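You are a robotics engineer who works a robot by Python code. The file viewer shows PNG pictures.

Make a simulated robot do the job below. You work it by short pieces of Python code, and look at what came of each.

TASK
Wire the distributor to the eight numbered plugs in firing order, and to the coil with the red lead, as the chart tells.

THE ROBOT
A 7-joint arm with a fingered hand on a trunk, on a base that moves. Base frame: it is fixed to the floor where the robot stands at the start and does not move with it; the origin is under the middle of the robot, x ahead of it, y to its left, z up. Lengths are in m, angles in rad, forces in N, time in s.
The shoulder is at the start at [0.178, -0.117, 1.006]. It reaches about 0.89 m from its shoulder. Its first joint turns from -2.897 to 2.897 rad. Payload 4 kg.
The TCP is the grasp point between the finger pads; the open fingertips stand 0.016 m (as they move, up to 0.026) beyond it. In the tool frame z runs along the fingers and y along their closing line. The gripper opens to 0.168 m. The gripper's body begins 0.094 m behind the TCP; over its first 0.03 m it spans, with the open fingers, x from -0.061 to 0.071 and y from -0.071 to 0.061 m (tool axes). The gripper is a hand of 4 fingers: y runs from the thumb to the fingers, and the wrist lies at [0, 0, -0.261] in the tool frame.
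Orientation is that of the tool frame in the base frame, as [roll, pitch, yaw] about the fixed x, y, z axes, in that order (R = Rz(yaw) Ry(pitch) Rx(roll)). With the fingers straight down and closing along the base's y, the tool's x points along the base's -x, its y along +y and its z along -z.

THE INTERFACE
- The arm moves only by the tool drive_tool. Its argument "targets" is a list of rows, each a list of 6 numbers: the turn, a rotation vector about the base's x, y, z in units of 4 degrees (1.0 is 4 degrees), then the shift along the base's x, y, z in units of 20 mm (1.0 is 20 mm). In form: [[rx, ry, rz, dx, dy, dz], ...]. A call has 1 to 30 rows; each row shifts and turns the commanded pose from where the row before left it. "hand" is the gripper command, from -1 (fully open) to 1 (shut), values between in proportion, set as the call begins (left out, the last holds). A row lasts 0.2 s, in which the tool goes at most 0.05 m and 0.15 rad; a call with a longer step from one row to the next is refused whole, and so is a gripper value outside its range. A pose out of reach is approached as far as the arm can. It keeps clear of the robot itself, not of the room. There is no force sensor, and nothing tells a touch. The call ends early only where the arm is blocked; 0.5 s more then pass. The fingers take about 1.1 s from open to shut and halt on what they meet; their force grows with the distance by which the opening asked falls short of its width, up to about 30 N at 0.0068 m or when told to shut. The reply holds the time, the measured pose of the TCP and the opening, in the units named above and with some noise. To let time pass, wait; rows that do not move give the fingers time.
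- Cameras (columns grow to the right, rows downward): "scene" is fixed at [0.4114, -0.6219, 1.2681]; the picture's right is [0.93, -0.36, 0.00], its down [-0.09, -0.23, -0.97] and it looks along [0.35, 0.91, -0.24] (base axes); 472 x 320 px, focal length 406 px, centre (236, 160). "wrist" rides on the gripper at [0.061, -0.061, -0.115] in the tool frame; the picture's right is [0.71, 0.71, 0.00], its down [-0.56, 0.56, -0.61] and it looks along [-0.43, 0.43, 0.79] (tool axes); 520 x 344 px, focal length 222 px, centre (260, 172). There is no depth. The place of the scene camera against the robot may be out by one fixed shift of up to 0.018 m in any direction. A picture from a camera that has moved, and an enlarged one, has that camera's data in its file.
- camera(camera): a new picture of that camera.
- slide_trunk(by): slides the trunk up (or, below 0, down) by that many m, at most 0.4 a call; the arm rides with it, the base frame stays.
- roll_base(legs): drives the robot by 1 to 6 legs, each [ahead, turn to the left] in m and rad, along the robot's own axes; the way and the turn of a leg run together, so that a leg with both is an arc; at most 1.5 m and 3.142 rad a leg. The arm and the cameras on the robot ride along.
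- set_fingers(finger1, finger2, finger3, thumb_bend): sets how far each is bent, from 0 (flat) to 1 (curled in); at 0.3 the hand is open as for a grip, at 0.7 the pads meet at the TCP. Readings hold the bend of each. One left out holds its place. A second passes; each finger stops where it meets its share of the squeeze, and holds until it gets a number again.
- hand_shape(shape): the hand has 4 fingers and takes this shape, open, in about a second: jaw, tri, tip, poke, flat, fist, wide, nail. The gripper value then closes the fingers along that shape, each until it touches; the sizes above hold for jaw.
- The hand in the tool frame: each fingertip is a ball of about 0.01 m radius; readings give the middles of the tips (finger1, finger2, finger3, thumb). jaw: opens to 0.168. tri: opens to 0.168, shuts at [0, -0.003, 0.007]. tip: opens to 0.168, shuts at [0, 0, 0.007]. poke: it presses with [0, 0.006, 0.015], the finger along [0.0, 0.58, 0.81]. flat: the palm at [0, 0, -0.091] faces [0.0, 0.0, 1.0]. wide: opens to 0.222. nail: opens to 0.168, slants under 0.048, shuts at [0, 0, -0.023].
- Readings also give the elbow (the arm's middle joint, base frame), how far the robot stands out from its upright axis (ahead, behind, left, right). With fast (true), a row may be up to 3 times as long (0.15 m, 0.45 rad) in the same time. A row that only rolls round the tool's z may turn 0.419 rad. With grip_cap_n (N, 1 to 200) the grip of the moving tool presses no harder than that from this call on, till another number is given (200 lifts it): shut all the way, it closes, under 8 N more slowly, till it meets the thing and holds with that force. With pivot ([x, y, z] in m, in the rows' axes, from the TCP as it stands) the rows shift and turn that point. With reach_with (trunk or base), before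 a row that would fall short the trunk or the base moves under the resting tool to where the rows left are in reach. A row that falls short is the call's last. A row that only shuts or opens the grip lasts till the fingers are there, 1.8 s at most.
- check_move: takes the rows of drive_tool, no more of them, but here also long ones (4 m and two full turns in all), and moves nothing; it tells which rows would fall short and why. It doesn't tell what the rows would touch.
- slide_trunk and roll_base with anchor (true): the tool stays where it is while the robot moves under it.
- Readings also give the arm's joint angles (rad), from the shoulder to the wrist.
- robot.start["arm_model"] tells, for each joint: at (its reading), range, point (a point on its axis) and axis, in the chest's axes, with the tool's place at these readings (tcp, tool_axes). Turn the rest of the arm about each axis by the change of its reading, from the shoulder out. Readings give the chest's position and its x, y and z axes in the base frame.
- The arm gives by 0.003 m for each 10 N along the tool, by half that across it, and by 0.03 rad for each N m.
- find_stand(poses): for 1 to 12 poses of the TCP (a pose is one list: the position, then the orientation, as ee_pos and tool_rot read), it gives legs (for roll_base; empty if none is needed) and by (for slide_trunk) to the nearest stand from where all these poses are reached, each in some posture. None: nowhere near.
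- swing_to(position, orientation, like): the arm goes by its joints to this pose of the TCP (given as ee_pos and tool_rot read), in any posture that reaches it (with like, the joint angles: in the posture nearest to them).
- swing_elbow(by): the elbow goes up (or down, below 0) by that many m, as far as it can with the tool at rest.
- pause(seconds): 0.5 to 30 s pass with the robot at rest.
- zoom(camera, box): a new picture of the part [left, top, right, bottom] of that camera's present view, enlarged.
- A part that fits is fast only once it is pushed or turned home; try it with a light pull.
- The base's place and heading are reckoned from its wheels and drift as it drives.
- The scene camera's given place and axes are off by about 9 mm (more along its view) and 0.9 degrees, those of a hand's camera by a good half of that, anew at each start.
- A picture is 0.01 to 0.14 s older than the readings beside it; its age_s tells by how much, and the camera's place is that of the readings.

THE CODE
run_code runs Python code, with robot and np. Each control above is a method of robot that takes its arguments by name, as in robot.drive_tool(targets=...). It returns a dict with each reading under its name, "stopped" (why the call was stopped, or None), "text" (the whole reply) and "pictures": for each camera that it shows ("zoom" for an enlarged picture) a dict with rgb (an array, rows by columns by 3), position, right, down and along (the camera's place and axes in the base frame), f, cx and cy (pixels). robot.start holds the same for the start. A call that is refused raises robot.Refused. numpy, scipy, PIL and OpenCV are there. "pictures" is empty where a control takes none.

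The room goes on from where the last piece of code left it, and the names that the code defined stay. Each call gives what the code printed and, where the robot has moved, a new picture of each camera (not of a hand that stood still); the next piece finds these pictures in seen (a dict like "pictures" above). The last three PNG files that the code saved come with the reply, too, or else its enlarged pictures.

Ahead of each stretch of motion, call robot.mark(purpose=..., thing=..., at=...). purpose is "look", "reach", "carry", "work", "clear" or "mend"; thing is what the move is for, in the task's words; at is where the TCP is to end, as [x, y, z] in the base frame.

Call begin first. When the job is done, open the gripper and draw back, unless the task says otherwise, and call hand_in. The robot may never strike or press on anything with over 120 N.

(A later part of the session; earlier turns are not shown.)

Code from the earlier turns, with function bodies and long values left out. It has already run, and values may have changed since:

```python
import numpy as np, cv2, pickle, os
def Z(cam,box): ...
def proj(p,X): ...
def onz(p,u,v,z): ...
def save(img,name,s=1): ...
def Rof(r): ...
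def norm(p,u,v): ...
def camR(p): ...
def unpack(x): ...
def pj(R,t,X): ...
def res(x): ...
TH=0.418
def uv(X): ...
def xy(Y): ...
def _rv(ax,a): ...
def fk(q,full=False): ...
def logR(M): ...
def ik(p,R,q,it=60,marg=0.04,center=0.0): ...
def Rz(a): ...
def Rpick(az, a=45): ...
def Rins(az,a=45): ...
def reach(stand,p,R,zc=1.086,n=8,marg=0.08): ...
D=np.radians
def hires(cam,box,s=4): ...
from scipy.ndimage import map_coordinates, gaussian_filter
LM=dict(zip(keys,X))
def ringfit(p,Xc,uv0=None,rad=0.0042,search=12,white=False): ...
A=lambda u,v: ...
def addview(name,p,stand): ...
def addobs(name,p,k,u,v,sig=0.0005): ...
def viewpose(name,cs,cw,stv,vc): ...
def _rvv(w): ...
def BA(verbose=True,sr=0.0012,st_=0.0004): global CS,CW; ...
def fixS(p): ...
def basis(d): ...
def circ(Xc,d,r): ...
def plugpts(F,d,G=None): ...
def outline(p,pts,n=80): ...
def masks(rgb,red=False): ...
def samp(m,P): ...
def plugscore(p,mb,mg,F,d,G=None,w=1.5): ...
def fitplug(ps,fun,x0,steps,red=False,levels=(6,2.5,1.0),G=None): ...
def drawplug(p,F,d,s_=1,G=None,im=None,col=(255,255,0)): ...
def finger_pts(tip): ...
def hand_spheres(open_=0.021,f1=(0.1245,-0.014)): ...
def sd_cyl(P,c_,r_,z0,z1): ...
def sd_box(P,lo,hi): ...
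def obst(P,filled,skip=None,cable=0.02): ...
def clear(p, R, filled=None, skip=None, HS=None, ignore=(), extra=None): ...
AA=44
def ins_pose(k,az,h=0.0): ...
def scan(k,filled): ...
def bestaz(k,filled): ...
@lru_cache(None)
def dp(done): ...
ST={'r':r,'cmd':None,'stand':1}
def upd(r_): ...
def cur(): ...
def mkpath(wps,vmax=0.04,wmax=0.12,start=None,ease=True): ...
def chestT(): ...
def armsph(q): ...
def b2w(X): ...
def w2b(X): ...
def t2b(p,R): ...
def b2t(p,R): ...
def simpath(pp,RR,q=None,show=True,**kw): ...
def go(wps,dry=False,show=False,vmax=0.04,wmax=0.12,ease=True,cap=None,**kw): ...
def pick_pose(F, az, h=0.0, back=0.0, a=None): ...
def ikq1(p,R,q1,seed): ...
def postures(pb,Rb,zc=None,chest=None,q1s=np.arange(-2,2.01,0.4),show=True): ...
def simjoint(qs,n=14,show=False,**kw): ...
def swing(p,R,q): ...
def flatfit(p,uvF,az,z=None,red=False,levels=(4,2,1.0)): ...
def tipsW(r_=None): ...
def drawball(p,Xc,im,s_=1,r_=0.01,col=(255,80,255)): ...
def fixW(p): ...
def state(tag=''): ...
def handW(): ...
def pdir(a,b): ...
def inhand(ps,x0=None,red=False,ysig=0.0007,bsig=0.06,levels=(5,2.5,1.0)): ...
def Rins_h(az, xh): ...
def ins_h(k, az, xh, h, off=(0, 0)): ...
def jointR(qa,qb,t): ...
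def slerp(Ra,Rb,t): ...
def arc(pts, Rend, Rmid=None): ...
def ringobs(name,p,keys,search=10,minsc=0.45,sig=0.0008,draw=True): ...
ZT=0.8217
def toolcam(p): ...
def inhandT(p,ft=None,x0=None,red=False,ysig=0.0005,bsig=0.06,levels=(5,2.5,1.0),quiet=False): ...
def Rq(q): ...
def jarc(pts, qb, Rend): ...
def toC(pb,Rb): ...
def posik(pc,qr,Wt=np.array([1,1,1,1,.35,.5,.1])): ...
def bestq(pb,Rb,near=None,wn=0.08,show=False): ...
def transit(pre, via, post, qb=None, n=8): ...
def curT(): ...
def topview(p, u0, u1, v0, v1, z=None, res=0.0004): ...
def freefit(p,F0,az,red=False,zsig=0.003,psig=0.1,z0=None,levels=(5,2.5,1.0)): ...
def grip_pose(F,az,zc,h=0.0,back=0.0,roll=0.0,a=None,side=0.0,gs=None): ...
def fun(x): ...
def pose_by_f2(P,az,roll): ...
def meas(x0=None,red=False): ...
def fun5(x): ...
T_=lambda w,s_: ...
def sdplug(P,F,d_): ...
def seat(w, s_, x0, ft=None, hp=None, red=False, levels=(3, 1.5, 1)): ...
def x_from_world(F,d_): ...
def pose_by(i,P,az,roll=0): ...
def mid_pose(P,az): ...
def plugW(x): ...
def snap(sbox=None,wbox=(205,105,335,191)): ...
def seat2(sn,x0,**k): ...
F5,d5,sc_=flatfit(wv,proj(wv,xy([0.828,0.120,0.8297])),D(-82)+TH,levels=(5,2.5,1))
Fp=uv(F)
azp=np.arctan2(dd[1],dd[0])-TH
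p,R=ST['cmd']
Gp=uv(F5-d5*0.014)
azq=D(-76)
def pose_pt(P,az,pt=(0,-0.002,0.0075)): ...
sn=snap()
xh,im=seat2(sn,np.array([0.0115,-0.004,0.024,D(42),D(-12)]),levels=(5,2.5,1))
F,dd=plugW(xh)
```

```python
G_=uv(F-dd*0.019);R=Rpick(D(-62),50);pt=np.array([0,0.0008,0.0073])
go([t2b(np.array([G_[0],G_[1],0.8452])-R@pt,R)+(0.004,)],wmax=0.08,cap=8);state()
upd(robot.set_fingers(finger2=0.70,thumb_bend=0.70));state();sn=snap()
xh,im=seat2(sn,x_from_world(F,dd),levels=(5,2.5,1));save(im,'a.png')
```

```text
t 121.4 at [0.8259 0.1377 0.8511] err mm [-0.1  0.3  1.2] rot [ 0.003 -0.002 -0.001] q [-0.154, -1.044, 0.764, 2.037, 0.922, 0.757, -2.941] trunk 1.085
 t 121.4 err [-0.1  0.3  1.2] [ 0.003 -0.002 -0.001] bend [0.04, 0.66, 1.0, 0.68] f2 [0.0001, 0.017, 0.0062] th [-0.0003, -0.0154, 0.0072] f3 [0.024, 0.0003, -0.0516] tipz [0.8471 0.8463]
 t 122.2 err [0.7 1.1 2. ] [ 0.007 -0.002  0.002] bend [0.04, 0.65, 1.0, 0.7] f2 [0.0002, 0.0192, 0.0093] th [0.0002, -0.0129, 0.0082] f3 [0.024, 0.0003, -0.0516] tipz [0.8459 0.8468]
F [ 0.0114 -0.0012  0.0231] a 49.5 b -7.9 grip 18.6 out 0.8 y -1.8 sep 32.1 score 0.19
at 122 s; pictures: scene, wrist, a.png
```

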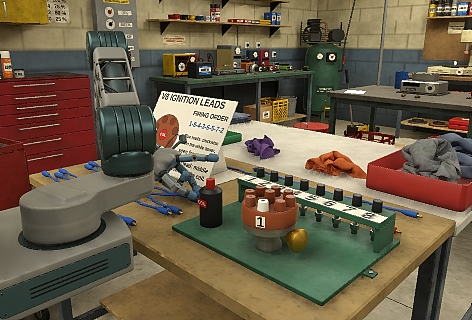

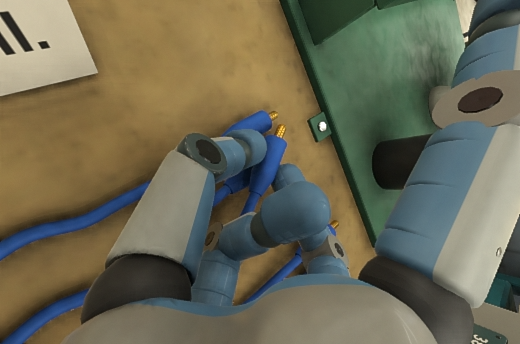

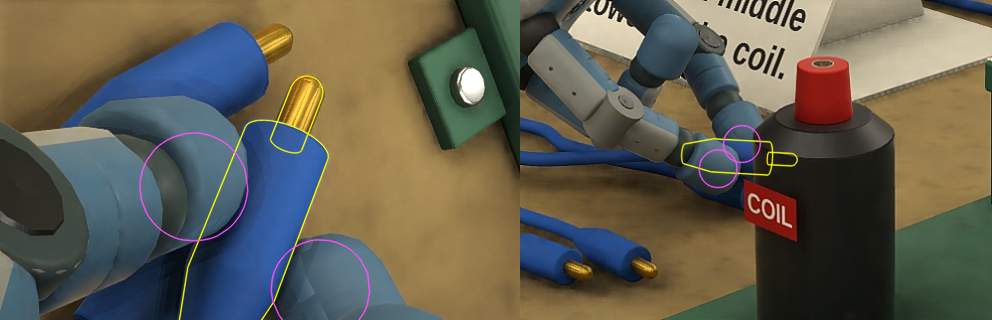

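```python
robot.mark(purpose='carry',thing='first blue lead to the distributor',at=t2b(*ins_pose('T5',45))[0].tolist())
p,R=ST['cmd'];go([(p+[0,0,0.02],R,0.01),(p+xy([-0.01,-0.01,0.07]),slerp(R,t2b(p,Rpick(D(-70),38))[1],1))],vmax=0.02,wmax=0.08);state();sn=snap()
xh,im=seat2(sn,xh,levels=(5,2.5,1));save(im,'a.png')
```

```text
STOPPED None [ 0.0043  0.0071 -0.0257] [-0.0633 -0.0721  0.066 ] t: 123.7
ee_pos: [0.6982, 0.4547, 0.8942]
tool_rot: [-3.135, -0.759, -0.742]
finger_gap: 0.1128
shape: fingers
bend: [0.04, 0.64, 1.0, 0.7]
fingertips: [[0.1245, -0.0001, -0.0139], [-0.0003, 0.0197, 0.0101], [0.024, 0.0003, -0.0516], [0.0005, -0.0115, 0.0082]]
joint angles: [-0.178, -0.941, 0.536, 2.107, 0.894, 0.833, -3.012]
elbow: [0.5004, 0.4193, 1.2929]
out of reach, approached as far as the arm can: row 5 (row 5: joint 7 at its end (1 is at the shoulder); short by 0.004 m and 0.017 rad)
joints allow a turn about the tool's z of: [6.283, 0.0]
trunk travel left (down, up): [-0.57, 0.02]
robot x, y, heading: [0.3047, 0.1398, 0.425]
stands out: [0.549, 0.258, 0.355, 0.267]
chest position: [0.3062, 0.1388, 1.0848]
chest axes: [[0.9106, 0.4133, -0.0001], [-0.4133, 0.9106, -0.0001], [0.0001, 0.0001, 1.0]]
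 t 123.7 err None None bend [0.04, 0.64, 1.0, 0.7] f2 [-0.0003, 0.0197, 0.0101] th [0.0005, -0.0115, 0.0082] f3 [0.024, 0.0003, -0.0516] tipz [0.8866 0.8886]
F [0.0127 0.     0.022 ] a 42.9 b -9.1 grip 18.4 out 0.9 y -1.2 sep 31.3 score 0.32
at 124 s; pictures: scene, wrist, a.png
```

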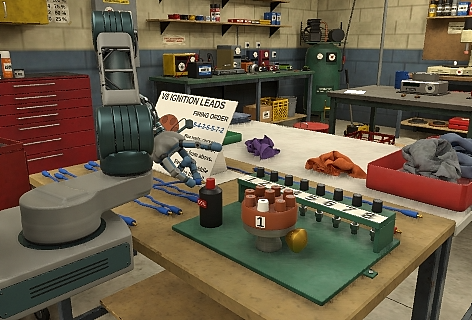

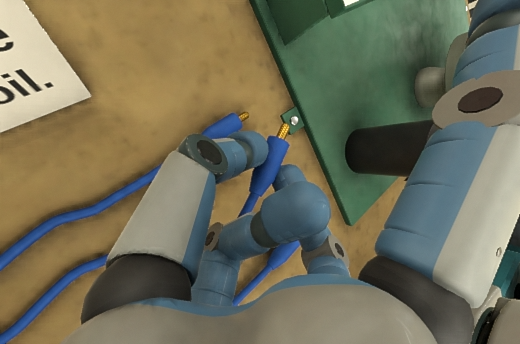

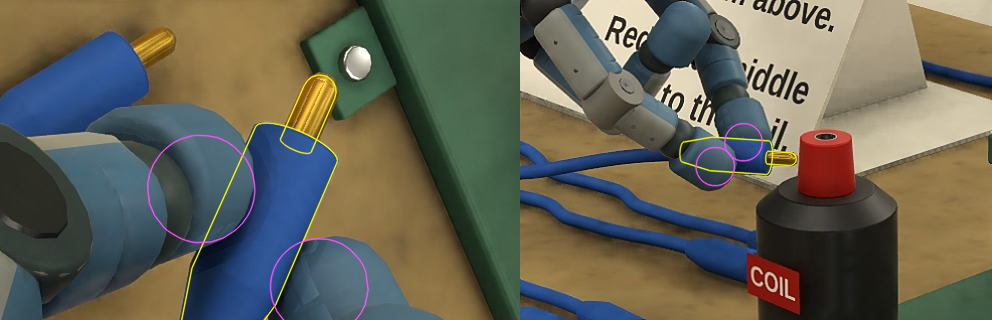

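```python
xg=xh.copy();hov=ins_h('T5',45,xg,0.045)
qb=bestq(*t2b(*ins_h('T5',45,xg,0.0)),wn=0.02)
W5=transit([],[(0.815,0.10,0.99),(0.80,-0.03,1.08)],[(hov[0]+[0,0.01,0.06],hov[1]),hov+(0.025,)],qb=qb,n=10)
rows,pp,RR=mkpath(W5);simpath(pp,RR,show=False)
for w in W5: pt,Rt=b2t(*w[:2]);print(pt,'pin',(Rt@pdir(xg[3],xg[4])).round(2),'z',Rt[:,2].round(2),'y',Rt[:,1].round(2))
go(W5[:2],vmax=0.025,wmax=0.08);state();sn=snap()
xh,im=seat2(sn,xh,levels=(5,2.5,1));save(im,'a.png')
s9=hires('scene',[90,90,240,230],3);save(s9['rgb'],'b.png')
```

```text
n 21 ikerr 0.0027 worst (0.0209, 'cap', 'f1', 21) q [ 1.35 -0.38  0.35  1.88 -1.26  0.74 -2.26]
[0.8197 0.1218 0.9417] pin [ 0.4  -0.87 -0.28] z [ 0.19 -0.39 -0.9 ] y [-0.97 -0.23 -0.11]
[0.816  0.1046 0.9821] pin [ 0.33 -0.8  -0.5 ] z [ 0.17 -0.16 -0.97] y [-0.98 -0.11 -0.15]
[0.8115 0.0799 1.0159] pin [ 0.3  -0.71 -0.64] z [ 0.18  0.02 -0.98] y [-0.98 -0.02 -0.18]
[0.8068 0.0432 1.0482] pin [ 0.27 -0.63 -0.73] z [ 0.23  0.15 -0.96] y [-0.97  0.09 -0.22]
[0.8025 0.0007 1.0721] pin [ 0.23 -0.57 -0.79] z [ 0.28  0.23 -0.93] y [-0.95  0.22 -0.24]
[ 0.7992 -0.0411  1.081 ] pin [ 0.17 -0.5  -0.85] z [ 0.31  0.29 -0.91] y [-0.92  0.35 -0.2 ]
[ 0.7974 -0.0834  1.0842] pin [ 0.09 -0.42 -0.91] z [ 0.33  0.36 -0.87] y [-0.87  0.48 -0.13]
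[ 0.7968 -0.1281  1.0866] pin [ 0.03 -0.29 -0.96] z [ 0.36  0.44 -0.83] y [-0.81  0.59 -0.04]
[ 0.7975 -0.1748  1.088 ] pin [-0.   -0.14 -0.99] z [ 0.4   0.52 -0.76] y [-0.75  0.66  0.07]
[ 0.799  -0.2237  1.0886] pin [ 0.  0. -1.] z [ 0.44  0.59 -0.67] y [-0.7   0.7   0.16]
[ 0.799  -0.2337  1.0286] pin [ 0.  0. -1.] z [ 0.44  0.59 -0.67] y [-0.7   0.7   0.16]
t 126.8 at [0.8151 0.1068 0.9808] err mm [-1.7  1.7 -1.3] rot [-0.003 -0.006  0.001] q [0.133, -0.915, -0.098, 2.22, 0.433, 0.972, -2.813] trunk 1.0849
 t 126.8 err [-1.7  1.7 -1.3] [-0.003 -0.006  0.001] bend [0.04, 0.64, 1.0, 0.7] f2 [0.0003, 0.0189, 0.0101] th [-0.0003, -0.0086, 0.0074] f3 [0.024, 0.0003, -0.0516] tipz [0.9681 0.9749]
F [0.0084 0.0013 0.0166] a 71.1 b 10.2 grip 9.3 out -5.3 y -5.5 sep 27.6 score 0.08
at 127 s; pictures: scene, wrist, a.png, b.png
```

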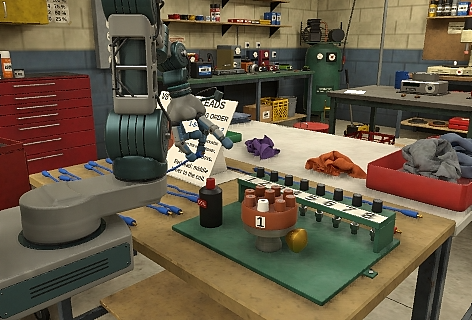

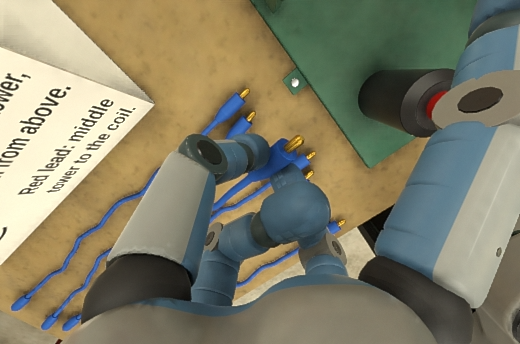

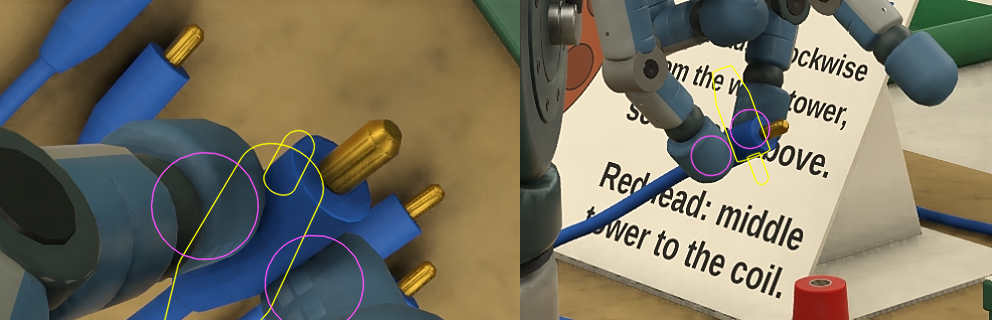

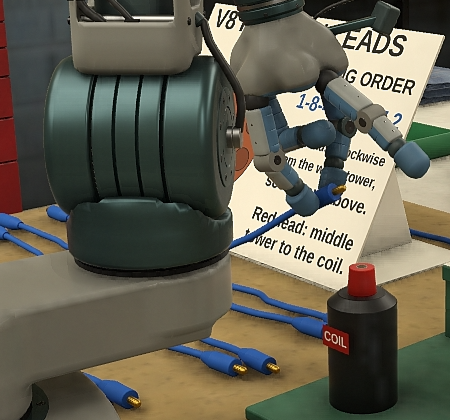

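```python
robot.mark(purpose='mend',thing='first blue lead, lay down to regrip',at=xy([0.78,0.11,0.84]).tolist())
pt=np.array([0,0.005,0.0087]);R=Rpick(D(-73),AA)
dest=lambda z:(np.array([0.783,0.108,z])-R@pt,R)
qb=bestq(*t2b(*dest(0.84)),wn=0.2)
W=transit([],[(0.795,0.106,0.93)],[dest(0.87),dest(0.838)+(0.012,)],qb=qb,n=4)
rows,pp,RR=mkpath(W);simpath(pp,RR,show=False)
go(W,vmax=0.03,wmax=0.1);state();sn=snap()
save(np.hstack([sn['w']['rgb'][:320],sn['s']['rgb']]),'a.png')
```

```text
n 9 ikerr 0.0001 worst (0.0043, 'table', 'f2', 9) q [-0.18 -0.95  0.64  2.18  0.73  0.8  -2.72]
t 129.7 at [0.7844 0.1174 0.8436] err mm [-2.4  1.3 -0.7] rot [-0.004 -0.004 -0.002] q [-0.188, -0.944, 0.653, 2.169, 0.733, 0.805, -2.712] trunk 1.0849
 t 129.7 err [-2.4  1.3 -0.7] [-0.004 -0.004 -0.002] bend [0.04, 0.65, 1.0, 0.7] f2 [0.0006, 0.0168, 0.0106] th [0.0, -0.0099, 0.0066] f3 [0.024, 0.0003, -0.0516] tipz [0.8364 0.8389]
at 130 s; pictures: scene, wrist, a.png
```

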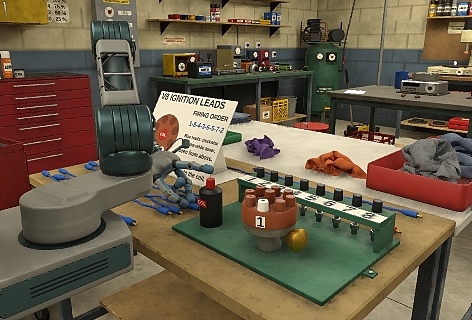

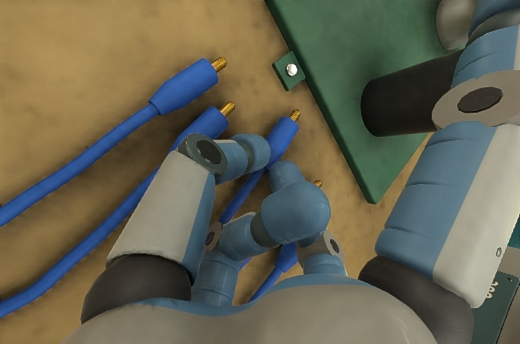

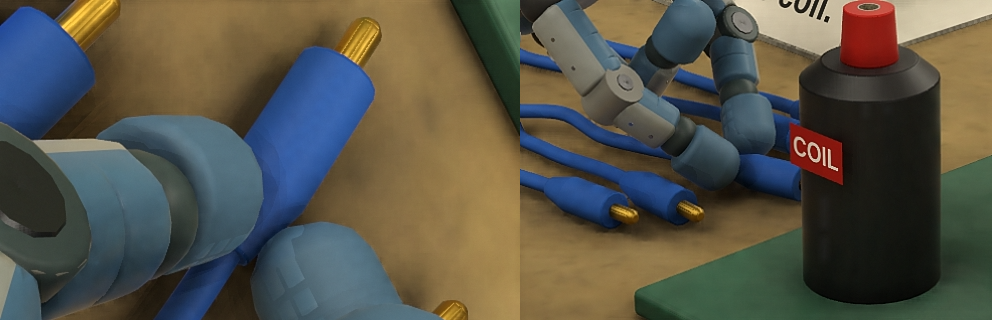

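```python
upd(robot.set_fingers(finger2=0.66,thumb_bend=0.66))
p,R=ST['cmd'];go([(p+[0,0,0.022],R,0.012)],cap=30)
wf=fixW(Z('wrist',[205,70,335,156]));F,dd,sc_=flatfit(wf,proj(wf,xy([0.797,0.08,0.8297])),D(-72)+TH,levels=(8,4,2,1));Fp=uv(F);azp=np.arctan2(dd[1],dd[0])-TH;print(Fp,np.degrees(azp),sc_)
save(drawplug(wf,F,dd),'a.png')
upd(robot.set_fingers(finger1=0.63,finger2=0.673,thumb_bend=0.673));print(ST['r']['fingertips'],ST['r']['bend'])
```

```text
t 132.1 at [0.7856 0.1164 0.8634] err mm [-0.9  0.9 -2.9] rot [-0.002 -0.003 -0.001] q [-0.19, -0.948, 0.579, 2.189, 0.77, 0.845, -2.759] trunk 1.0849
[0.7967 0.0727 0.8297] -50.52312839978887 0.12160578430178168
[[0.0733, 0.0009, 0.0128], [-0.0001, 0.0157, 0.0073], [0.024, 0.0003, -0.0516], [-0.0005, -0.0168, 0.0072]] [0.39, 0.67, 1.0, 0.67]
at 133 s; pictures: scene, wrist, a.png
```

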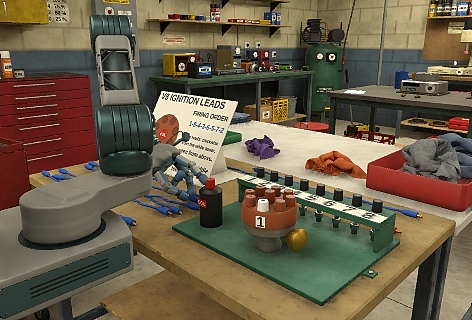

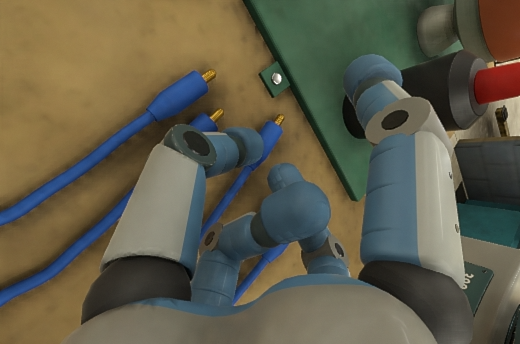

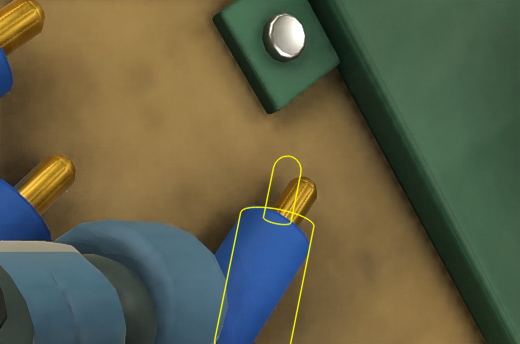

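```python
def flatfind(ps,F0,az0,rad=0.012,daz=20,red=False,z=None,verbose=True):
    # F0, az0 in the table frame; returns F, az (table frame)
    z=z or ZT+0.008;ms=[[gaussian_filter(m,3.0) for m in masks(p['rgb'],red)] for p in ps];cand=[]
    g=np.arange(-rad,rad+1e-6,0.002);G=np.stack(np.meshgrid(g,g),-1).reshape(-1,2)
    for az in az0+D(np.arange(-daz,daz+1,6)):
        d_=xy([np.cos(az),np.sin(az),0]);Fw=xy([F0[0],F0[1],z]);tot=0
        for p,(mb,mg) in zip(ps,ms):
            bo,pi=plugpts(Fw,d_);Q,N,_=outline(p,bo,60);Q2,N2,_=outline(p,pi,24);sh=(proj(p,Fw+xy(np.c_[G,0*G[:,0]]))-proj(p,Fw))[:,None]
            tot=tot+(samp(mb,Q-4*N+sh)-samp(mb,Q+4*N+sh)).mean(1)+0.8*(samp(mg,Q2-4*N2+sh)-samp(mg,Q2+4*N2+sh)).mean(1)
        i=tot.argmax();cand.append((tot[i],F0[0]+G[i,0],F0[1]+G[i,1],az))
    best=None;fun=lambda x:(xy([x[0],x[1],z]),xy([np.cos(x[2]),np.sin(x[2]),0]))
    for c_ in sorted(cand,reverse=True)[:2]:
        x,sc_=fitplug(ps,fun,c_[1:],[.001,.001,.05],red=red,levels=(2.5,1.2))
        if best is None or sc_>best[1]: best=(x,sc_)
    x,sc_=best
    if verbose: print('plug at %.4f %.4f az %.1f score %.2f'%(x[0],x[1],np.degrees(x[2]),sc_))
    return np.array([x[0],x[1],z]),x[2],np.hstack([drawplug(p,*fun(x))[:320] for p in ps]),sc_
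wf=fixW(Z('wrist',[205,85,335,171]))
Fp,azp,im,sc_=flatfind([wf],[0.795,0.078],D(-72));save(im,'a.png')
```

```text
plug at 0.7951 0.0744 az -73.3 score 0.39
at 133 s; pictures: a.png
```

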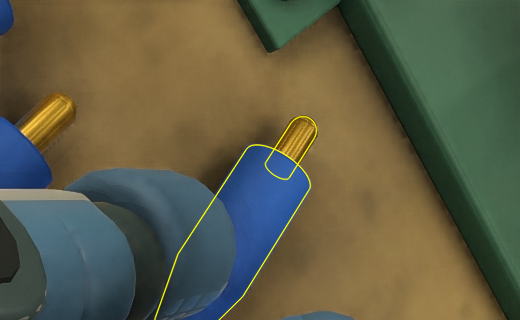

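```python
robot.mark(purpose='reach',thing='first blue lead, near plug',at=t2b(*grip_pose(Fp,azp,0.831,gs=0.024))[0].tolist())
go([t2b(*grip_pose(Fp,azp,0.856,gs=0.026))+(0.008,),t2b(*grip_pose(Fp,azp,0.843,gs=0.024))+(0.006,)]);state();print(ST['r']['fingertips'][0])
sn=snap(wbox=(215,105,345,191));d0=xy([np.cos(azp),np.sin(azp),0])
xh,im=seat2(sn,x_from_world(xy(Fp),d0));save(im,'a.png')
```

```text
t 134.9 at [0.7855 0.1056 0.8477] err mm [-2.3  2.4 -0.9] rot [-0.004 -0.004  0.004] q [-0.169, -0.949, 0.623, 2.211, 0.731, 0.785, -2.716] trunk 1.0849
 t 134.9 err [-2.3  2.4 -0.9] [-0.004 -0.004  0.004] bend [0.62, 0.67, 1.0, 0.67] f2 [-0.0001, 0.0157, 0.0073] th [-0.0005, -0.0168, 0.0072] f3 [0.024, 0.0003, -0.0516] tipz [0.8424 0.8422]
[0.0245, -0.0003, 0.0067]
F [0.0121 0.0008 0.0362] a 44.4 b 0.1 grip 29.2 out 12.0 y 1.3 sep 32.5 score 0.24
at 135 s; pictures: scene, wrist, a.png
```

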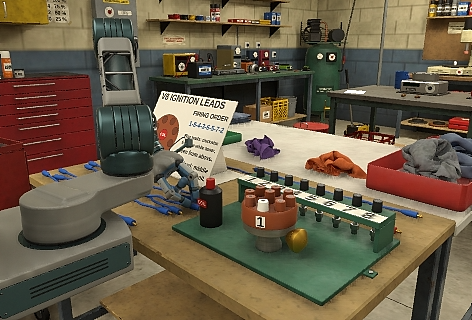

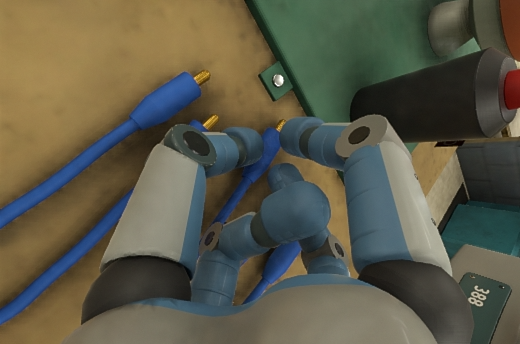

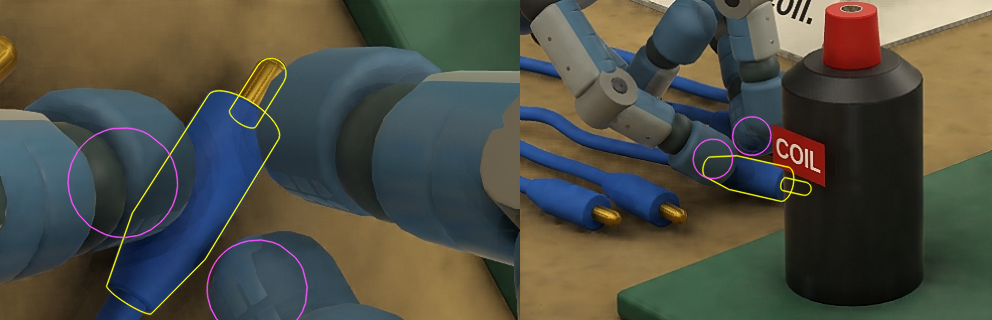

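```python
p,R=ST['cmd'];dv=R@pdir(D(AA),0);p1=p+0.004*dv+0.0005*R[:,1]
go([(p1+[0,0,-0.005],R,0.005),(p1+[0,0,-0.0135],R,0.005)],cap=8);state();print(ST['r']['fingertips'][0])
sn=snap(wbox=(215,105,345,191));xh,im=seat2(sn,np.r_[0.0155,0,0.0255,D(44),0]);save(im,'a.png')
```

```text
t 136.2 at [0.7872 0.1011 0.8375] err mm [-1.1  2.2  2.4] rot [-0.005 -0.009  0.003] q [-0.164, -0.946, 0.661, 2.206, 0.716, 0.757, -2.693] trunk 1.085
 t 136.2 err [-1.1  2.2  2.4] [-0.005 -0.009  0.003] bend [0.63, 0.67, 1.0, 0.67] f2 [-0.0004, 0.0172, 0.0066] th [-0.0005, -0.0168, 0.0072] f3 [0.024, 0.0003, -0.0516] tipz [0.8325 0.8321]
[0.0245, -0.0003, 0.0067]
F [0.0152 0.0001 0.0262] a 45.5 b 1.0 grip 24.7 out 2.4 y -0.5 sep 34.0 score 0.17
at 137 s; pictures: scene, wrist, a.png
```

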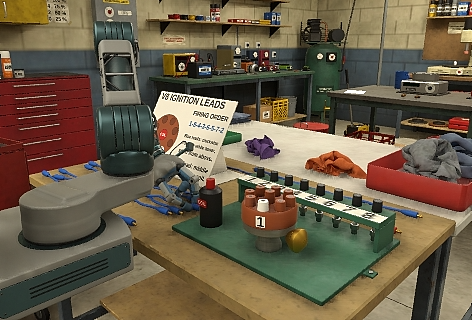

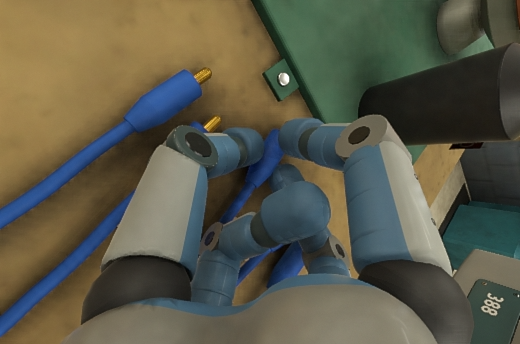

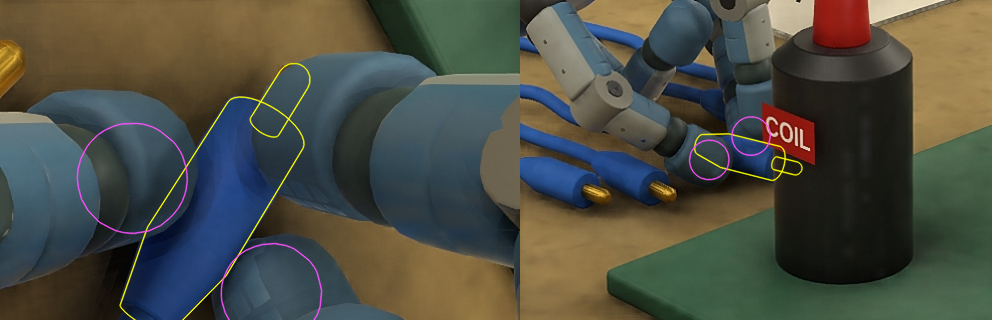

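```python
upd(robot.set_fingers(finger2=0.70,thumb_bend=0.69));state()
p,R=ST['cmd'];go([(p+[0,0,0.009],R,0.004)]);state()
upd(robot.set_fingers(finger1=0.65,finger2=0.70,thumb_bend=0.69));state();print(ST['r']['fingertips'][0])
robot.mark(purpose='carry',thing='first blue lead to the distributor',at=t2b(*ins_pose('T5',45))[0].tolist())
go([(p+xy([-0.004,0.008,0.065]),R,0.02)]);state();print(ST['r']['fingertips'][0])
sn=snap(wbox=(215,105,345,191));xh,im=seat2(sn,np.r_[0.0165,0,0.0255,D(42),0]);save(im,'a.png')
```

```text
t 137.9 err [-1.8  3.7  3.1] [-0.006 -0.007  0.003] bend [0.63, 0.66, 1.0, 0.69] f2 [-0.0001, 0.0171, 0.0081] th [0.0, -0.0132, 0.008] f3 [0.024, 0.0003, -0.0516] tipz [0.8323 0.8325]
t 139.2 at [0.7867 0.1009 0.8427] err mm [-1.5  1.9 -1.4] rot [-0.003 -0.004  0.005] q [-0.161, -0.948, 0.634, 2.217, 0.723, 0.766, -2.709] trunk 1.0848
 t 139.2 err [-1.5  1.9 -1.4] [-0.003 -0.004  0.005] bend [0.63, 0.64, 1.0, 0.69] f2 [0.0002, 0.0213, 0.0101] th [-0.0005, -0.0116, 0.0073] f3 [0.024, 0.0003, -0.0516] tipz [0.8356 0.8371]
 t 140.3 err [-1.5  2.  -1.5] [-0.003 -0.004  0.003] bend [0.65, 0.64, 1.0, 0.68] f2 [0.0002, 0.0203, 0.01] th [-0.0002, -0.012, 0.0056] f3 [0.024, 0.0003, -0.0516] tipz [0.8356 0.8385]
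[0.0201, -0.0004, 0.0075]
t 141.5 at [0.7809 0.1082 0.9001] err mm [-2.9  0.5 -0. ] rot [-0.001 -0.003  0.006] q [-0.192, -0.955, 0.449, 2.238, 0.836, 0.908, -2.841] trunk 1.0849
 t 141.5 err [-2.9  0.5 -0. ] [-0.001 -0.003  0.006] bend [0.65, 0.64, 1.0, 0.68] f2 [0.0002, 0.0203, 0.01] th [-0.0002, -0.012, 0.0056] f3 [0.024, 0.0003, -0.0516] tipz [0.893 0.896]
[0.0201, -0.0004, 0.0075]
F [ 0.0176 -0.002   0.0262] a 37.0 b -5.0 grip 25.6 out 4.1 y -3.9 sep 32.6 score 0.23
at 142 s; pictures: scene, wrist, a.png
```

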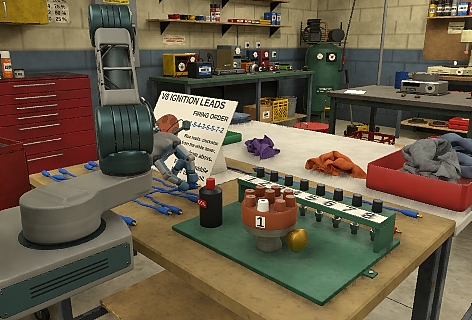

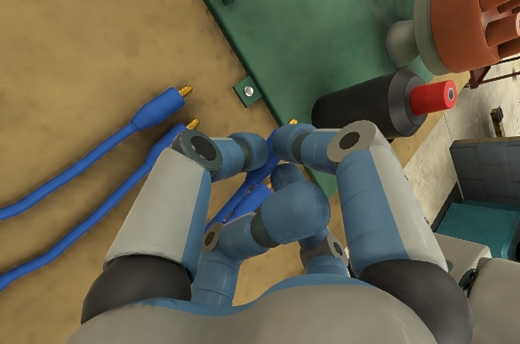

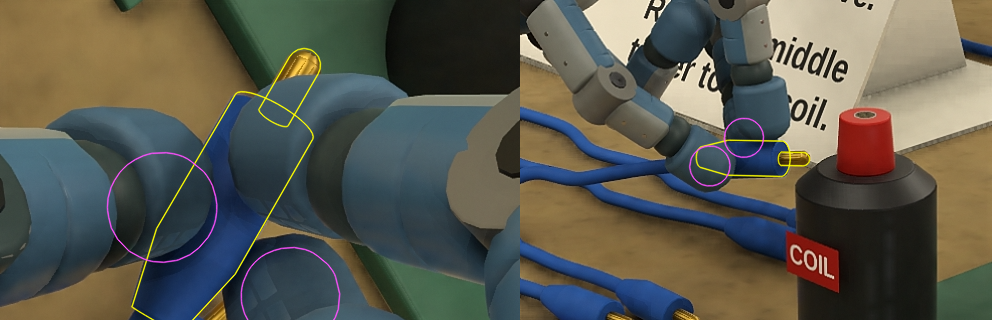

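```python
xg=np.array([0.0176,0.0,0.0262,D(37),D(-4)]);hov=ins_h('T5',45,xg,0.045)
qb=bestq(*t2b(*ins_h('T5',45,xg,0.0)),wn=0.02)
HS0=hand_spheres(0.017,f1=(0.02,0.0075))
W5=transit([],[(0.785,0.09,0.975),(0.79,-0.03,1.045)],[(hov[0]+[0,0.01,0.02],hov[1]),hov+(0.025,)],qb=qb,n=10)
rows,pp,RR=mkpath(W5);simpath(pp,RR,show=False)
for w in W5: pt,Rt=b2t(*w[:2]);print(pt,'pin',(Rt@pdir(xg[3],xg[4])).round(2),'z',Rt[:,2].round(2),'y',Rt[:,1].round(2))
go(W5[:2],vmax=0.025,wmax=0.08);state();print(ST['r']['fingertips'][0]);sn=snap(wbox=(215,100,345,186))
xh,im=seat2(sn,xh,levels=(5,2.5,1));save(im,'a.png')
```

```text
n 19 ikerr 0.0003 worst (0.0437, 'T6', 'f1', 19) q [ 1.33 -0.27  0.31  2.01 -1.28  0.65 -2.44]
[0.784  0.1007 0.9446] pin [ 0.21 -0.96 -0.2 ] z [ 0.13 -0.41 -0.9 ] y [-0.99 -0.13 -0.08]
[0.7852 0.088  0.9787] pin [ 0.18 -0.88 -0.43] z [ 0.12 -0.18 -0.98] y [-0.99 -0.07 -0.11]
[0.7866 0.0616 1.0064] pin [ 0.17 -0.8  -0.58] z [ 0.16 -0.01 -0.99] y [-0.99 -0.01 -0.16]
[0.7881 0.0221 1.0296] pin [ 0.15 -0.72 -0.67] z [ 0.21  0.12 -0.97] y [-0.98  0.09 -0.2 ]
[ 0.7896 -0.02    1.0435] pin [ 0.11 -0.66 -0.75] z [ 0.27  0.2  -0.94] y [-0.95  0.21 -0.23]
[ 0.791  -0.0585  1.0476] pin [ 0.05 -0.58 -0.81] z [ 0.3   0.27 -0.91] y [-0.92  0.33 -0.21]
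[ 0.7923 -0.098   1.0505] pin [ 0.   -0.47 -0.88] z [ 0.35  0.35 -0.87] y [-0.88  0.45 -0.17]
[ 0.7935 -0.1388  1.0526] pin [-0.03 -0.34 -0.94] z [ 0.4   0.44 -0.81] y [-0.82  0.56 -0.1 ]
[ 0.7947 -0.1809  1.0539] pin [-0.03 -0.17 -0.98] z [ 0.46  0.52 -0.72] y [-0.76  0.65 -0.02]
[ 0.7958 -0.2245  1.0543] pin [ 0.  0. -1.] z [ 0.54  0.59 -0.6 ] y [-0.71  0.71  0.07]
[ 0.7958 -0.2345  1.0343] pin [ 0.  0. -1.] z [ 0.54  0.59 -0.6 ] y [-0.71  0.71  0.07]
t 144.4 at [0.783  0.0904 0.9768] err mm [-2.9  1.3 -1.9] rot [-0.006 -0.002 -0.   ] q [0.115, -0.908, -0.185, 2.316, 0.422, 1.019, -2.758] trunk 1.0848
 t 144.4 err [-2.9  1.3 -1.9] [-0.006 -0.002 -0.   ] bend [0.65, 0.66, 1.0, 0.69] f2 [-0.0005, 0.0178, 0.0094] th [0.0004, -0.0119, 0.0068] f3 [0.024, 0.0003, -0.0516] tipz [0.9656 0.9716]
[0.0201, -0.0004, 0.0075]
F [0.002  0.0097 0.0239] a 62.5 b -8.4 grip 13.8 out 5.4 y 8.8 sep 29.8 score 0.06
at 144 s; pictures: scene, wrist, a.png
```

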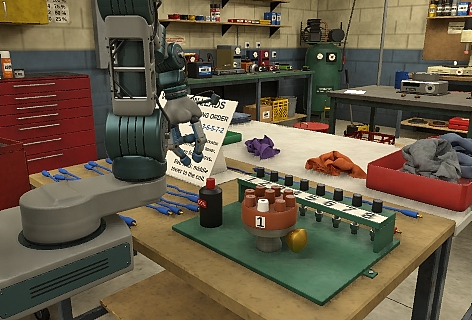

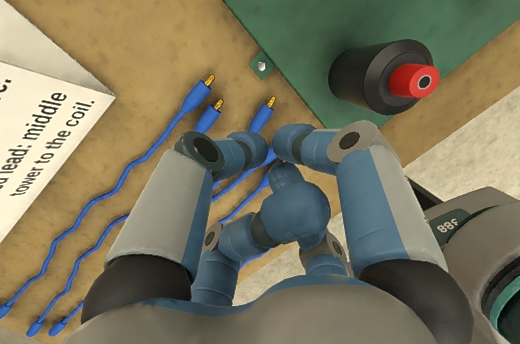

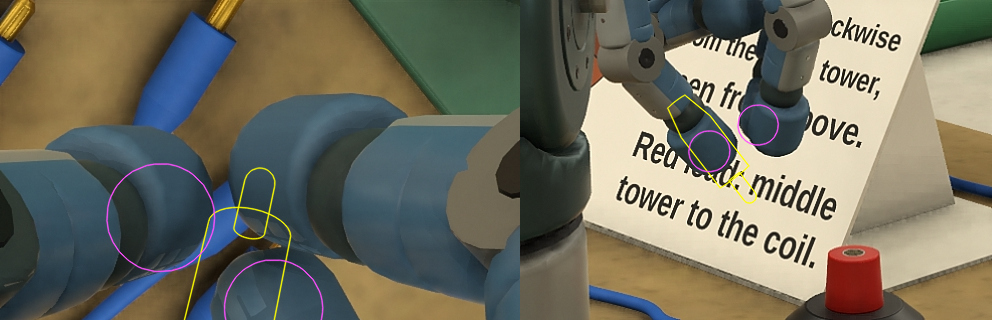

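```python
wf=fixW(Z('wrist',[220,70,324,139]));s8=fixS(Z('scene',[150,180,228,233]))
Fp,azp,im,sc_=flatfind([wf,s8],uv(onz(wf,*proj(wf,onz(fixW(seen['wrist']),267,111,0.83)),0.83)),D(-75));save(im,'a.png')
Q45=Rz(np.pi/4)
def Vpick(az,a): return Rpick(az,a)@Q45
def Vins(az,a): return Rins(D(az),a)@Q45
FRONT=np.array([0.016,0,0.007])
def front_pose(F,az,zc,a,s_=0.011,fr=FRONT):
    Rv=Rpick(az,a);g_=np.array([F[0],F[1],zc])-s_*np.array([np.cos(az),np.sin(az),0]);return g_-Rv@fr,Rv@Q45
for nm,(p,R) in dict(v=front_pose(Fp,azp,0.831,0),lean=front_pose(Fp,azp,0.857,55),T4=(uv(LM['T4'])+[0,0,0.025],Vins(0,55)),far0=front_pose([0.68,0.28],D(95),0.831,0),far=front_pose([0.68,0.28],D(95),0.857,55)).items():
    print(nm);postures(*t2b(p,R),q1s=np.arange(-1.6,2.1,0.4))
```

```text
plug at 0.7875 0.0683 az -74.9 score 0.44
v
[-1.6   1.8   0.59  1.8  -0.    0.75 -2.81] margin 0.19
[-1.2   1.4   0.41  2.12 -0.    0.62 -2.81] margin 0.19
[-0.8   0.92  0.25  2.38 -0.    0.51 -2.73] margin 0.18
[-0.4   0.3   0.14  2.53 -0.    0.46 -2.51] margin 0.03
[-0.   -0.38  0.15  2.52 -0.    0.47 -2.23] margin 0.04
[ 0.4  -0.98  0.26  2.35 -0.    0.52 -2.03] margin 0.21
[ 0.8  -1.46  0.43  2.08 -0.    0.63 -1.96] margin 0.48
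[ 1.2  -1.84  0.61  1.76 -0.    0.77 -1.97] margin 0.51
[ 1.6  -2.18  0.8   1.41 -0.    0.93 -2.03] margin 0.18
[ 2.   -2.35  1.52  0.05 -1.11  1.57 -1.15] margin 0.00
lean
[-1.6   1.06  0.92  1.85  1.05  0.44 -2.52] margin 0.42
[-1.2   0.52  0.81  2.14  0.98  0.45 -2.27] margin 0.43
[-0.8  -0.09  0.76  2.27  0.9   0.58 -2.05] margin 0.30
[-0.4  -0.71  0.77  2.22  0.86  0.77 -1.93] margin 0.35
[-0.   -1.24  0.85  1.99  0.93  0.96 -1.98] margin 0.54
[ 0.4  -1.69  1.05  1.57  1.23  1.11 -2.31] margin 0.24
T4
[-0.8   2.1   0.27  1.94 -0.73  0.6  -1.55] margin 0.25
[-0.4   1.78  0.05  2.23 -0.74  0.58 -1.66] margin 0.33
[-0.    1.38 -0.19  2.49 -0.73  0.57 -1.67] margin 0.08
[ 1.2  -0.93 -0.33  2.56 -0.16  0.31 -0.95] margin 0.01
[ 1.6  -1.46 -0.08  2.33 -0.08  0.29 -0.87] margin 0.24
[ 2.   -1.84  0.15  2.06 -0.09  0.33 -0.88] margin 0.51
far0
[-1.6   1.33  0.33  2.24 -0.    0.57  0.98] margin 0.33
[-1.2   0.81  0.18  2.48 -0.    0.48  1.09] margin 0.08
[-0.4  -0.53  0.13  2.56 -0.    0.45  1.64] margin 0.01
[-0.   -1.11  0.26  2.36  0.    0.52  1.82] margin 0.21
[ 0.4  -1.56  0.43  2.08  0.    0.63  1.87] margin 0.49
[ 0.8  -1.93  0.61  1.76  0.    0.77  1.84] margin 0.43
[ 1.2  -2.25  0.79  1.42  0.    0.92  1.76] margin 0.10
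far
[-1.6   2.19  0.87  1.98 -1.01  0.71  0.65] margin 0.17
[-1.2   1.86  0.75  2.29 -0.86  0.65  0.39] margin 0.27
[ 0.8  -1.24  0.74  2.41 -0.93 -0.3   0.99] margin 0.16
[ 1.2  -1.67  0.8   2.12 -0.88 -0.18  1.2 ] margin 0.44
[ 1.6  -2.02  0.9   1.83 -0.88 -0.02  1.32] margin 0.34
[ 2.   -2.32  1.02  1.53 -0.94  0.16  1.39] margin 0.04
at 144 s; pictures: a.png
```

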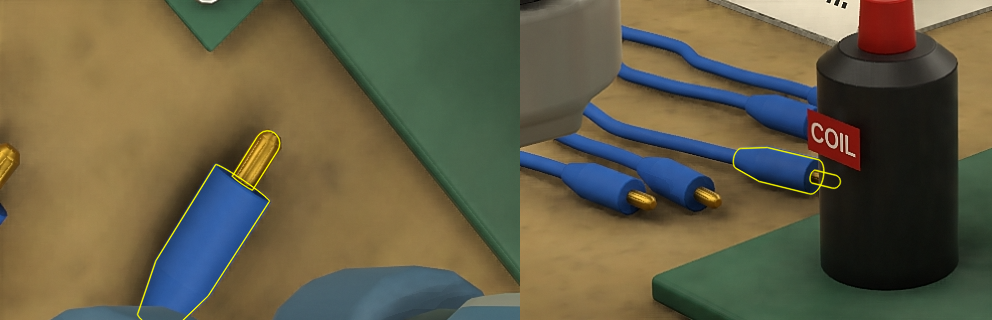

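```python
def hand_spheres(rho=0.022):
    C_=[];Rr=[];tag=[]
    for nm,e in (('f1',(1,0)),('f2',(0,1)),('f3',(-1,0)),('th',(0,-1))):
        P,r_=finger_pts((rho,0.007));r_[-4:-1]=0.012;r_[-1]=0.0098;P[-4:-1,0]+=0.0015
        C_.append(np.c_[P[:,0]*e[0],P[:,0]*e[1],P[:,1]]);Rr.append(r_);tag+=[nm]*len(P)
        C_.append([[0.035*e[0],0.035*e[1],-0.113]]);Rr.append([0.022]);tag+=['palm']
    for z,r_ in ((-0.125,0.036),(-0.15,0.036),(-0.18,0.036),(-0.21,0.04),(-0.24,0.045),(-0.261,0.05)): C_.append([[0,0,z]]);Rr.append([r_]);tag+=['wrist']
    C_.append([[0.067,-0.067,-0.127]]);Rr.append([0.024]);tag+=['cam']
    return np.vstack(C_),np.concatenate(Rr),np.array(tag)
HS0=hand_spheres()
def go(wps,dry=False,show=False,vmax=0.04,wmax=0.12,ease=True,cap=None,hand=None,quiet=False,**kw):
    rows,pp,RR=mkpath(wps,vmax,wmax,ease=ease)
    if dry:
        q=simpath(pp,RR,show=show,**kw);return q
    for i in range(0,len(rows),30):
        a_=dict(targets=rows[i:i+30].tolist())
        if cap: a_['grip_cap_n']=cap
        if hand is not None and i==0: a_['hand']=hand
        r_=upd(robot.drive_tool(**a_));j=min(i+30,len(rows));ST['cmd']=(pp[j],RR[j])
        p,R=cur();e=p-pp[j];w=logR(R@RR[j].T)
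        if r_['stopped'] or 'out of reach' in r_['text'] or np.linalg.norm(e)>0.012 or np.linalg.norm(w)>0.05:
            print('STOPPED',r_['stopped'],e,w,r_['text']);ST['cmd']=None;return False
    if not quiet: print('t',r_['t'],'at',uv(b2w(p)),'err',np.round(uv(e)*1000,1),'q',np.round(r_['joint angles'],2))
    return True
def chk(wps,vmax=0.04,wmax=0.12,**kw):
    rows,pp,RR=mkpath(wps,vmax,wmax);simpath(pp,RR,show=False,**kw);t=robot.check_move(targets=rows[:30].tolist())['text'].split('\n')[0];print(t);return t.startswith('every')
def state(tag=''):
    r_=ST['r'];p,R=cur();c_=ST['cmd'];ft=np.array(r_['fingertips'])
    print(tag,'t',r_['t'],'err',None if c_ is None else np.round(uv(p-c_[0])*1000,1),'gap',r_['finger_gap'],'rho/z f1,th,f2,f3:',' '.join('%.1f/%.1f'%(np.hypot(*ft[i,:2])*1000,ft[i,2]*1000) for i in (0,3,1,2)),'h',np.round(tipsW()[[0,3,1,2],2],4))
robot.mark(purpose='mend',thing='first blue lead, near plug',at=t2b(*front_pose(Fp,azp,0.831,0))[0].tolist())
W=[t2b(*front_pose(Fp,azp,0.93,0))];go(W,dry=True)
go(W,hand=0.0,cap=30,wmax=0.1);state();print(ST['r']['shape'],ST['r']['bend'])
```

```text
n 7 ikerr 0.0002 worst (0.0573, 'coilb', 'f1', 7) q [ 0.18 -0.66 -0.12  2.37 -0.    0.89 -2.12]
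t 146.4 at [0.7768 0.0959 0.9345] err [-3.6  1.6 -2.5] q [ 0.18 -0.67 -0.11  2.37  0.    0.88 -2.12]
 t 146.4 err [-3.6  1.6 -2.5] gap 0.0832 rho/z f1,th,f2,f3: 51.4/6.3 51.1/7.0 50.6/7.8 52.0/7.0 h [0.9282 0.9275 0.9267 0.9275]
jaw [0.5, 0.5, 0.5, 0.5]
at 146 s; pictures: scene, wrist
```

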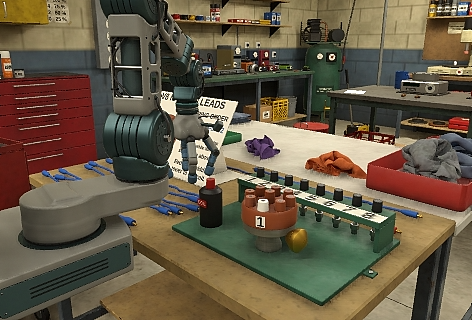

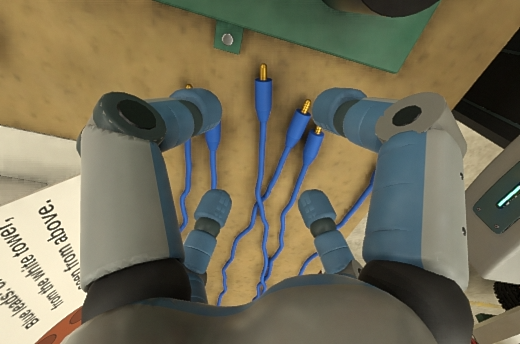

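```python
def sync(w=0.7):
    p,R=cur()
    if ST['cmd'] is None: return
    c_=ST['cmd'];ST['cmd']=(c_[0]+w*(p-c_[0]),slerp(c_[1],R,0.3*w))
sync()
wf=fixW(Z('wrist',[215,55,302,130]));Fp,azp,im,sc_=flatfind([wf],Fp,azp,rad=0.004,daz=6)
go([t2b(*front_pose(Fp,azp,0.85,0))],hand=0.66,vmax=0.025);state();sync()
sn=snap(wbox=(195,95,325,181));Fp,azp,im,sc_=flatfind([sn['w'],sn['s']],Fp,azp,rad=0.004,daz=6)
i1=im[:,:520].copy();i2=im[:,520:].copy()
for t in tipsW(): drawball(sn['w'],t,i1,r_=0.009);drawball(sn['s'],t,i2,r_=0.009)
save(np.hstack([i1,i2]),'a.png')
```

```text
plug at 0.7864 0.0672 az -74.9 score 0.49
t 147.8 at [0.7793 0.0955 0.857 ] err [-0.   2.1  0. ] q [ 0.17 -0.66  0.13  2.46  0.    0.56 -2.13]
 t 147.8 err [-0.   2.1  0. ] gap 0.0273 rho/z f1,th,f2,f3: 22.1/7.4 24.9/7.3 23.1/7.0 23.1/6.9 h [0.8496 0.8498 0.8499 0.8501]
plug at 0.7869 0.0676 az -74.8 score 0.30
at 148 s; pictures: scene, wrist, a.png
```

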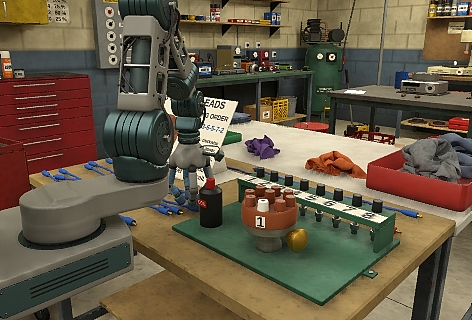

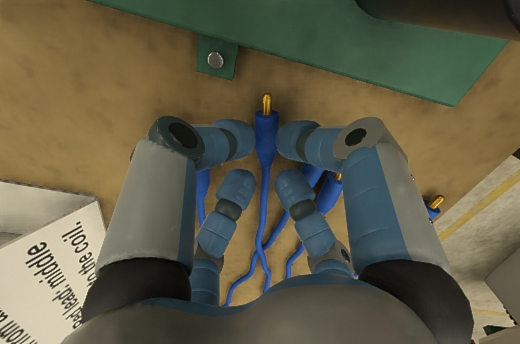

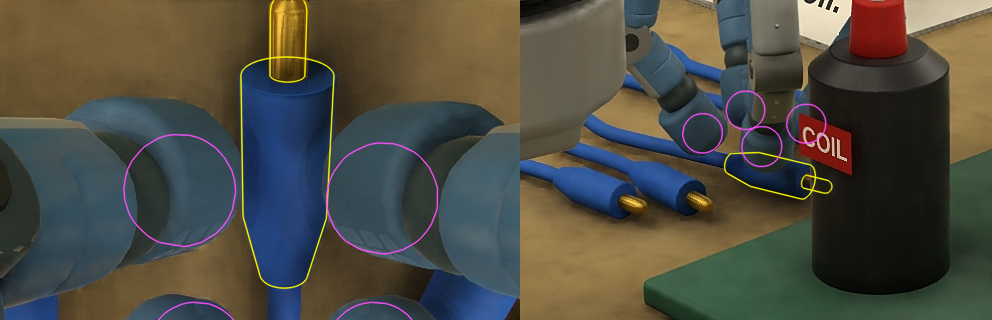

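```python
def virt(v): return np.asarray(v)@Q45.T   # tool -> leaned frame (x toward the camera side)
def frontmid():
    ft=np.array(ST['r']['fingertips']);return virt((ft[0]+ft[3])/2)
print(frontmid(),virt(np.array(ST['r']['fingertips'])))
go([t2b(*front_pose(Fp,azp,0.839,0,0.014,frontmid()))+(0.008,),t2b(*front_pose(Fp,azp,0.8295,0,0.014,frontmid()))+(0.005,)],cap=8);state()
sn=snap(wbox=(195,85,325,171));i1=sn['w']['rgb'][:320].copy();i2=sn['s']['rgb'].copy()
save(np.hstack([i1,i2]),'a.png')
```

```text
[ 0.0168 -0.0012  0.0074] [[ 0.0161  0.0152  0.0074]
 [-0.0162  0.0165  0.007 ]
 [-0.0161 -0.0165  0.0069]
 [ 0.0176 -0.0176  0.0073]]
t 149.1 at [0.7793 0.0969 0.8379] err [ 1.7 -0.2  1. ] q [ 0.22 -0.74  0.21  2.44  0.    0.49 -2.09]
 t 149.1 err [ 1.7 -0.2  1. ] gap 0.0288 rho/z f1,th,f2,f3: 24.6/6.9 24.9/7.3 23.9/6.8 24.1/6.0 h [0.831  0.8307 0.831  0.8318]
at 149 s; pictures: scene, wrist, a.png
```

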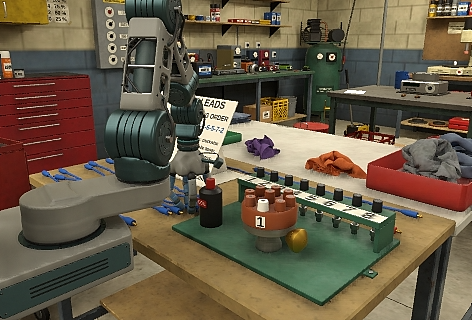

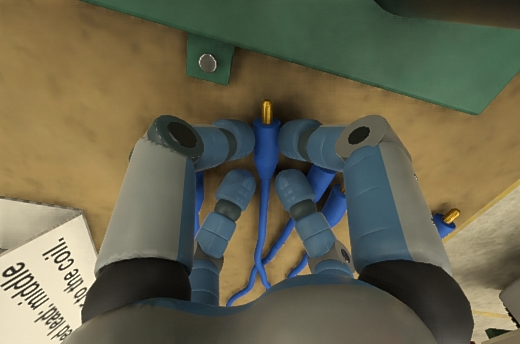

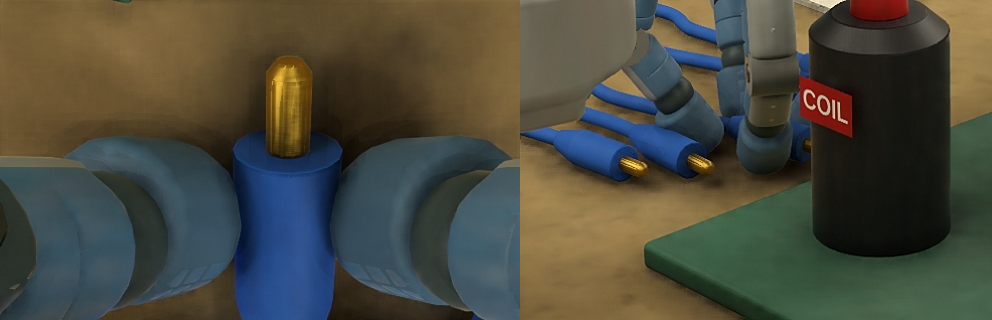

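```python
robot.mark(purpose='work',thing='first blue lead, tip the plug into the four fingers',at=t2b(*front_pose(Fp,azp,0.862,50))[0].tolist())
fm=frontmid();d0=np.array([np.cos(azp),np.sin(azp),0])
def lean_path(F,az,fm,s_,angs,lift=lambda a:0.003+0.0335*np.sin(D(a))+0.004*(a/50)**2,fwd=0.004):
    d_=np.array([np.cos(az),np.sin(az),0]);return [t2b(*front_pose(F+d_*fwd*a/50,az,0.831+lift(a),a,s_,fm))+(0.008,) for a in angs]
W=lean_path(Fp,azp,fm,0.014,[0,12,25,38,50]);go(W,dry=True)
go(W[:3],wmax=0.1);state()
sn=snap(wbox=(195,85,325,171));save(np.hstack([sn['w']['rgb'][:320],sn['s']['rgb']]),'a.png')
```

```text
n 9 ikerr 0.0 worst (-0.0017, 'table', 'f1', 0) q [-0.28 -0.84  0.66  2.24  0.8   0.8  -1.93]
t 150.7 at [0.7812 0.0969 0.8488] err [ 2.4 -0.4  0.6] q [-0.06 -0.83  0.32  2.39  0.44  0.65 -1.95]
 t 150.7 err [ 2.4 -0.4  0.6] gap 0.0283 rho/z f1,th,f2,f3: 24.1/7.0 24.9/7.3 23.9/6.8 24.1/6.0 h [0.8495 0.8496 0.8356 0.8359]
at 151 s; pictures: scene, wrist, a.png
```

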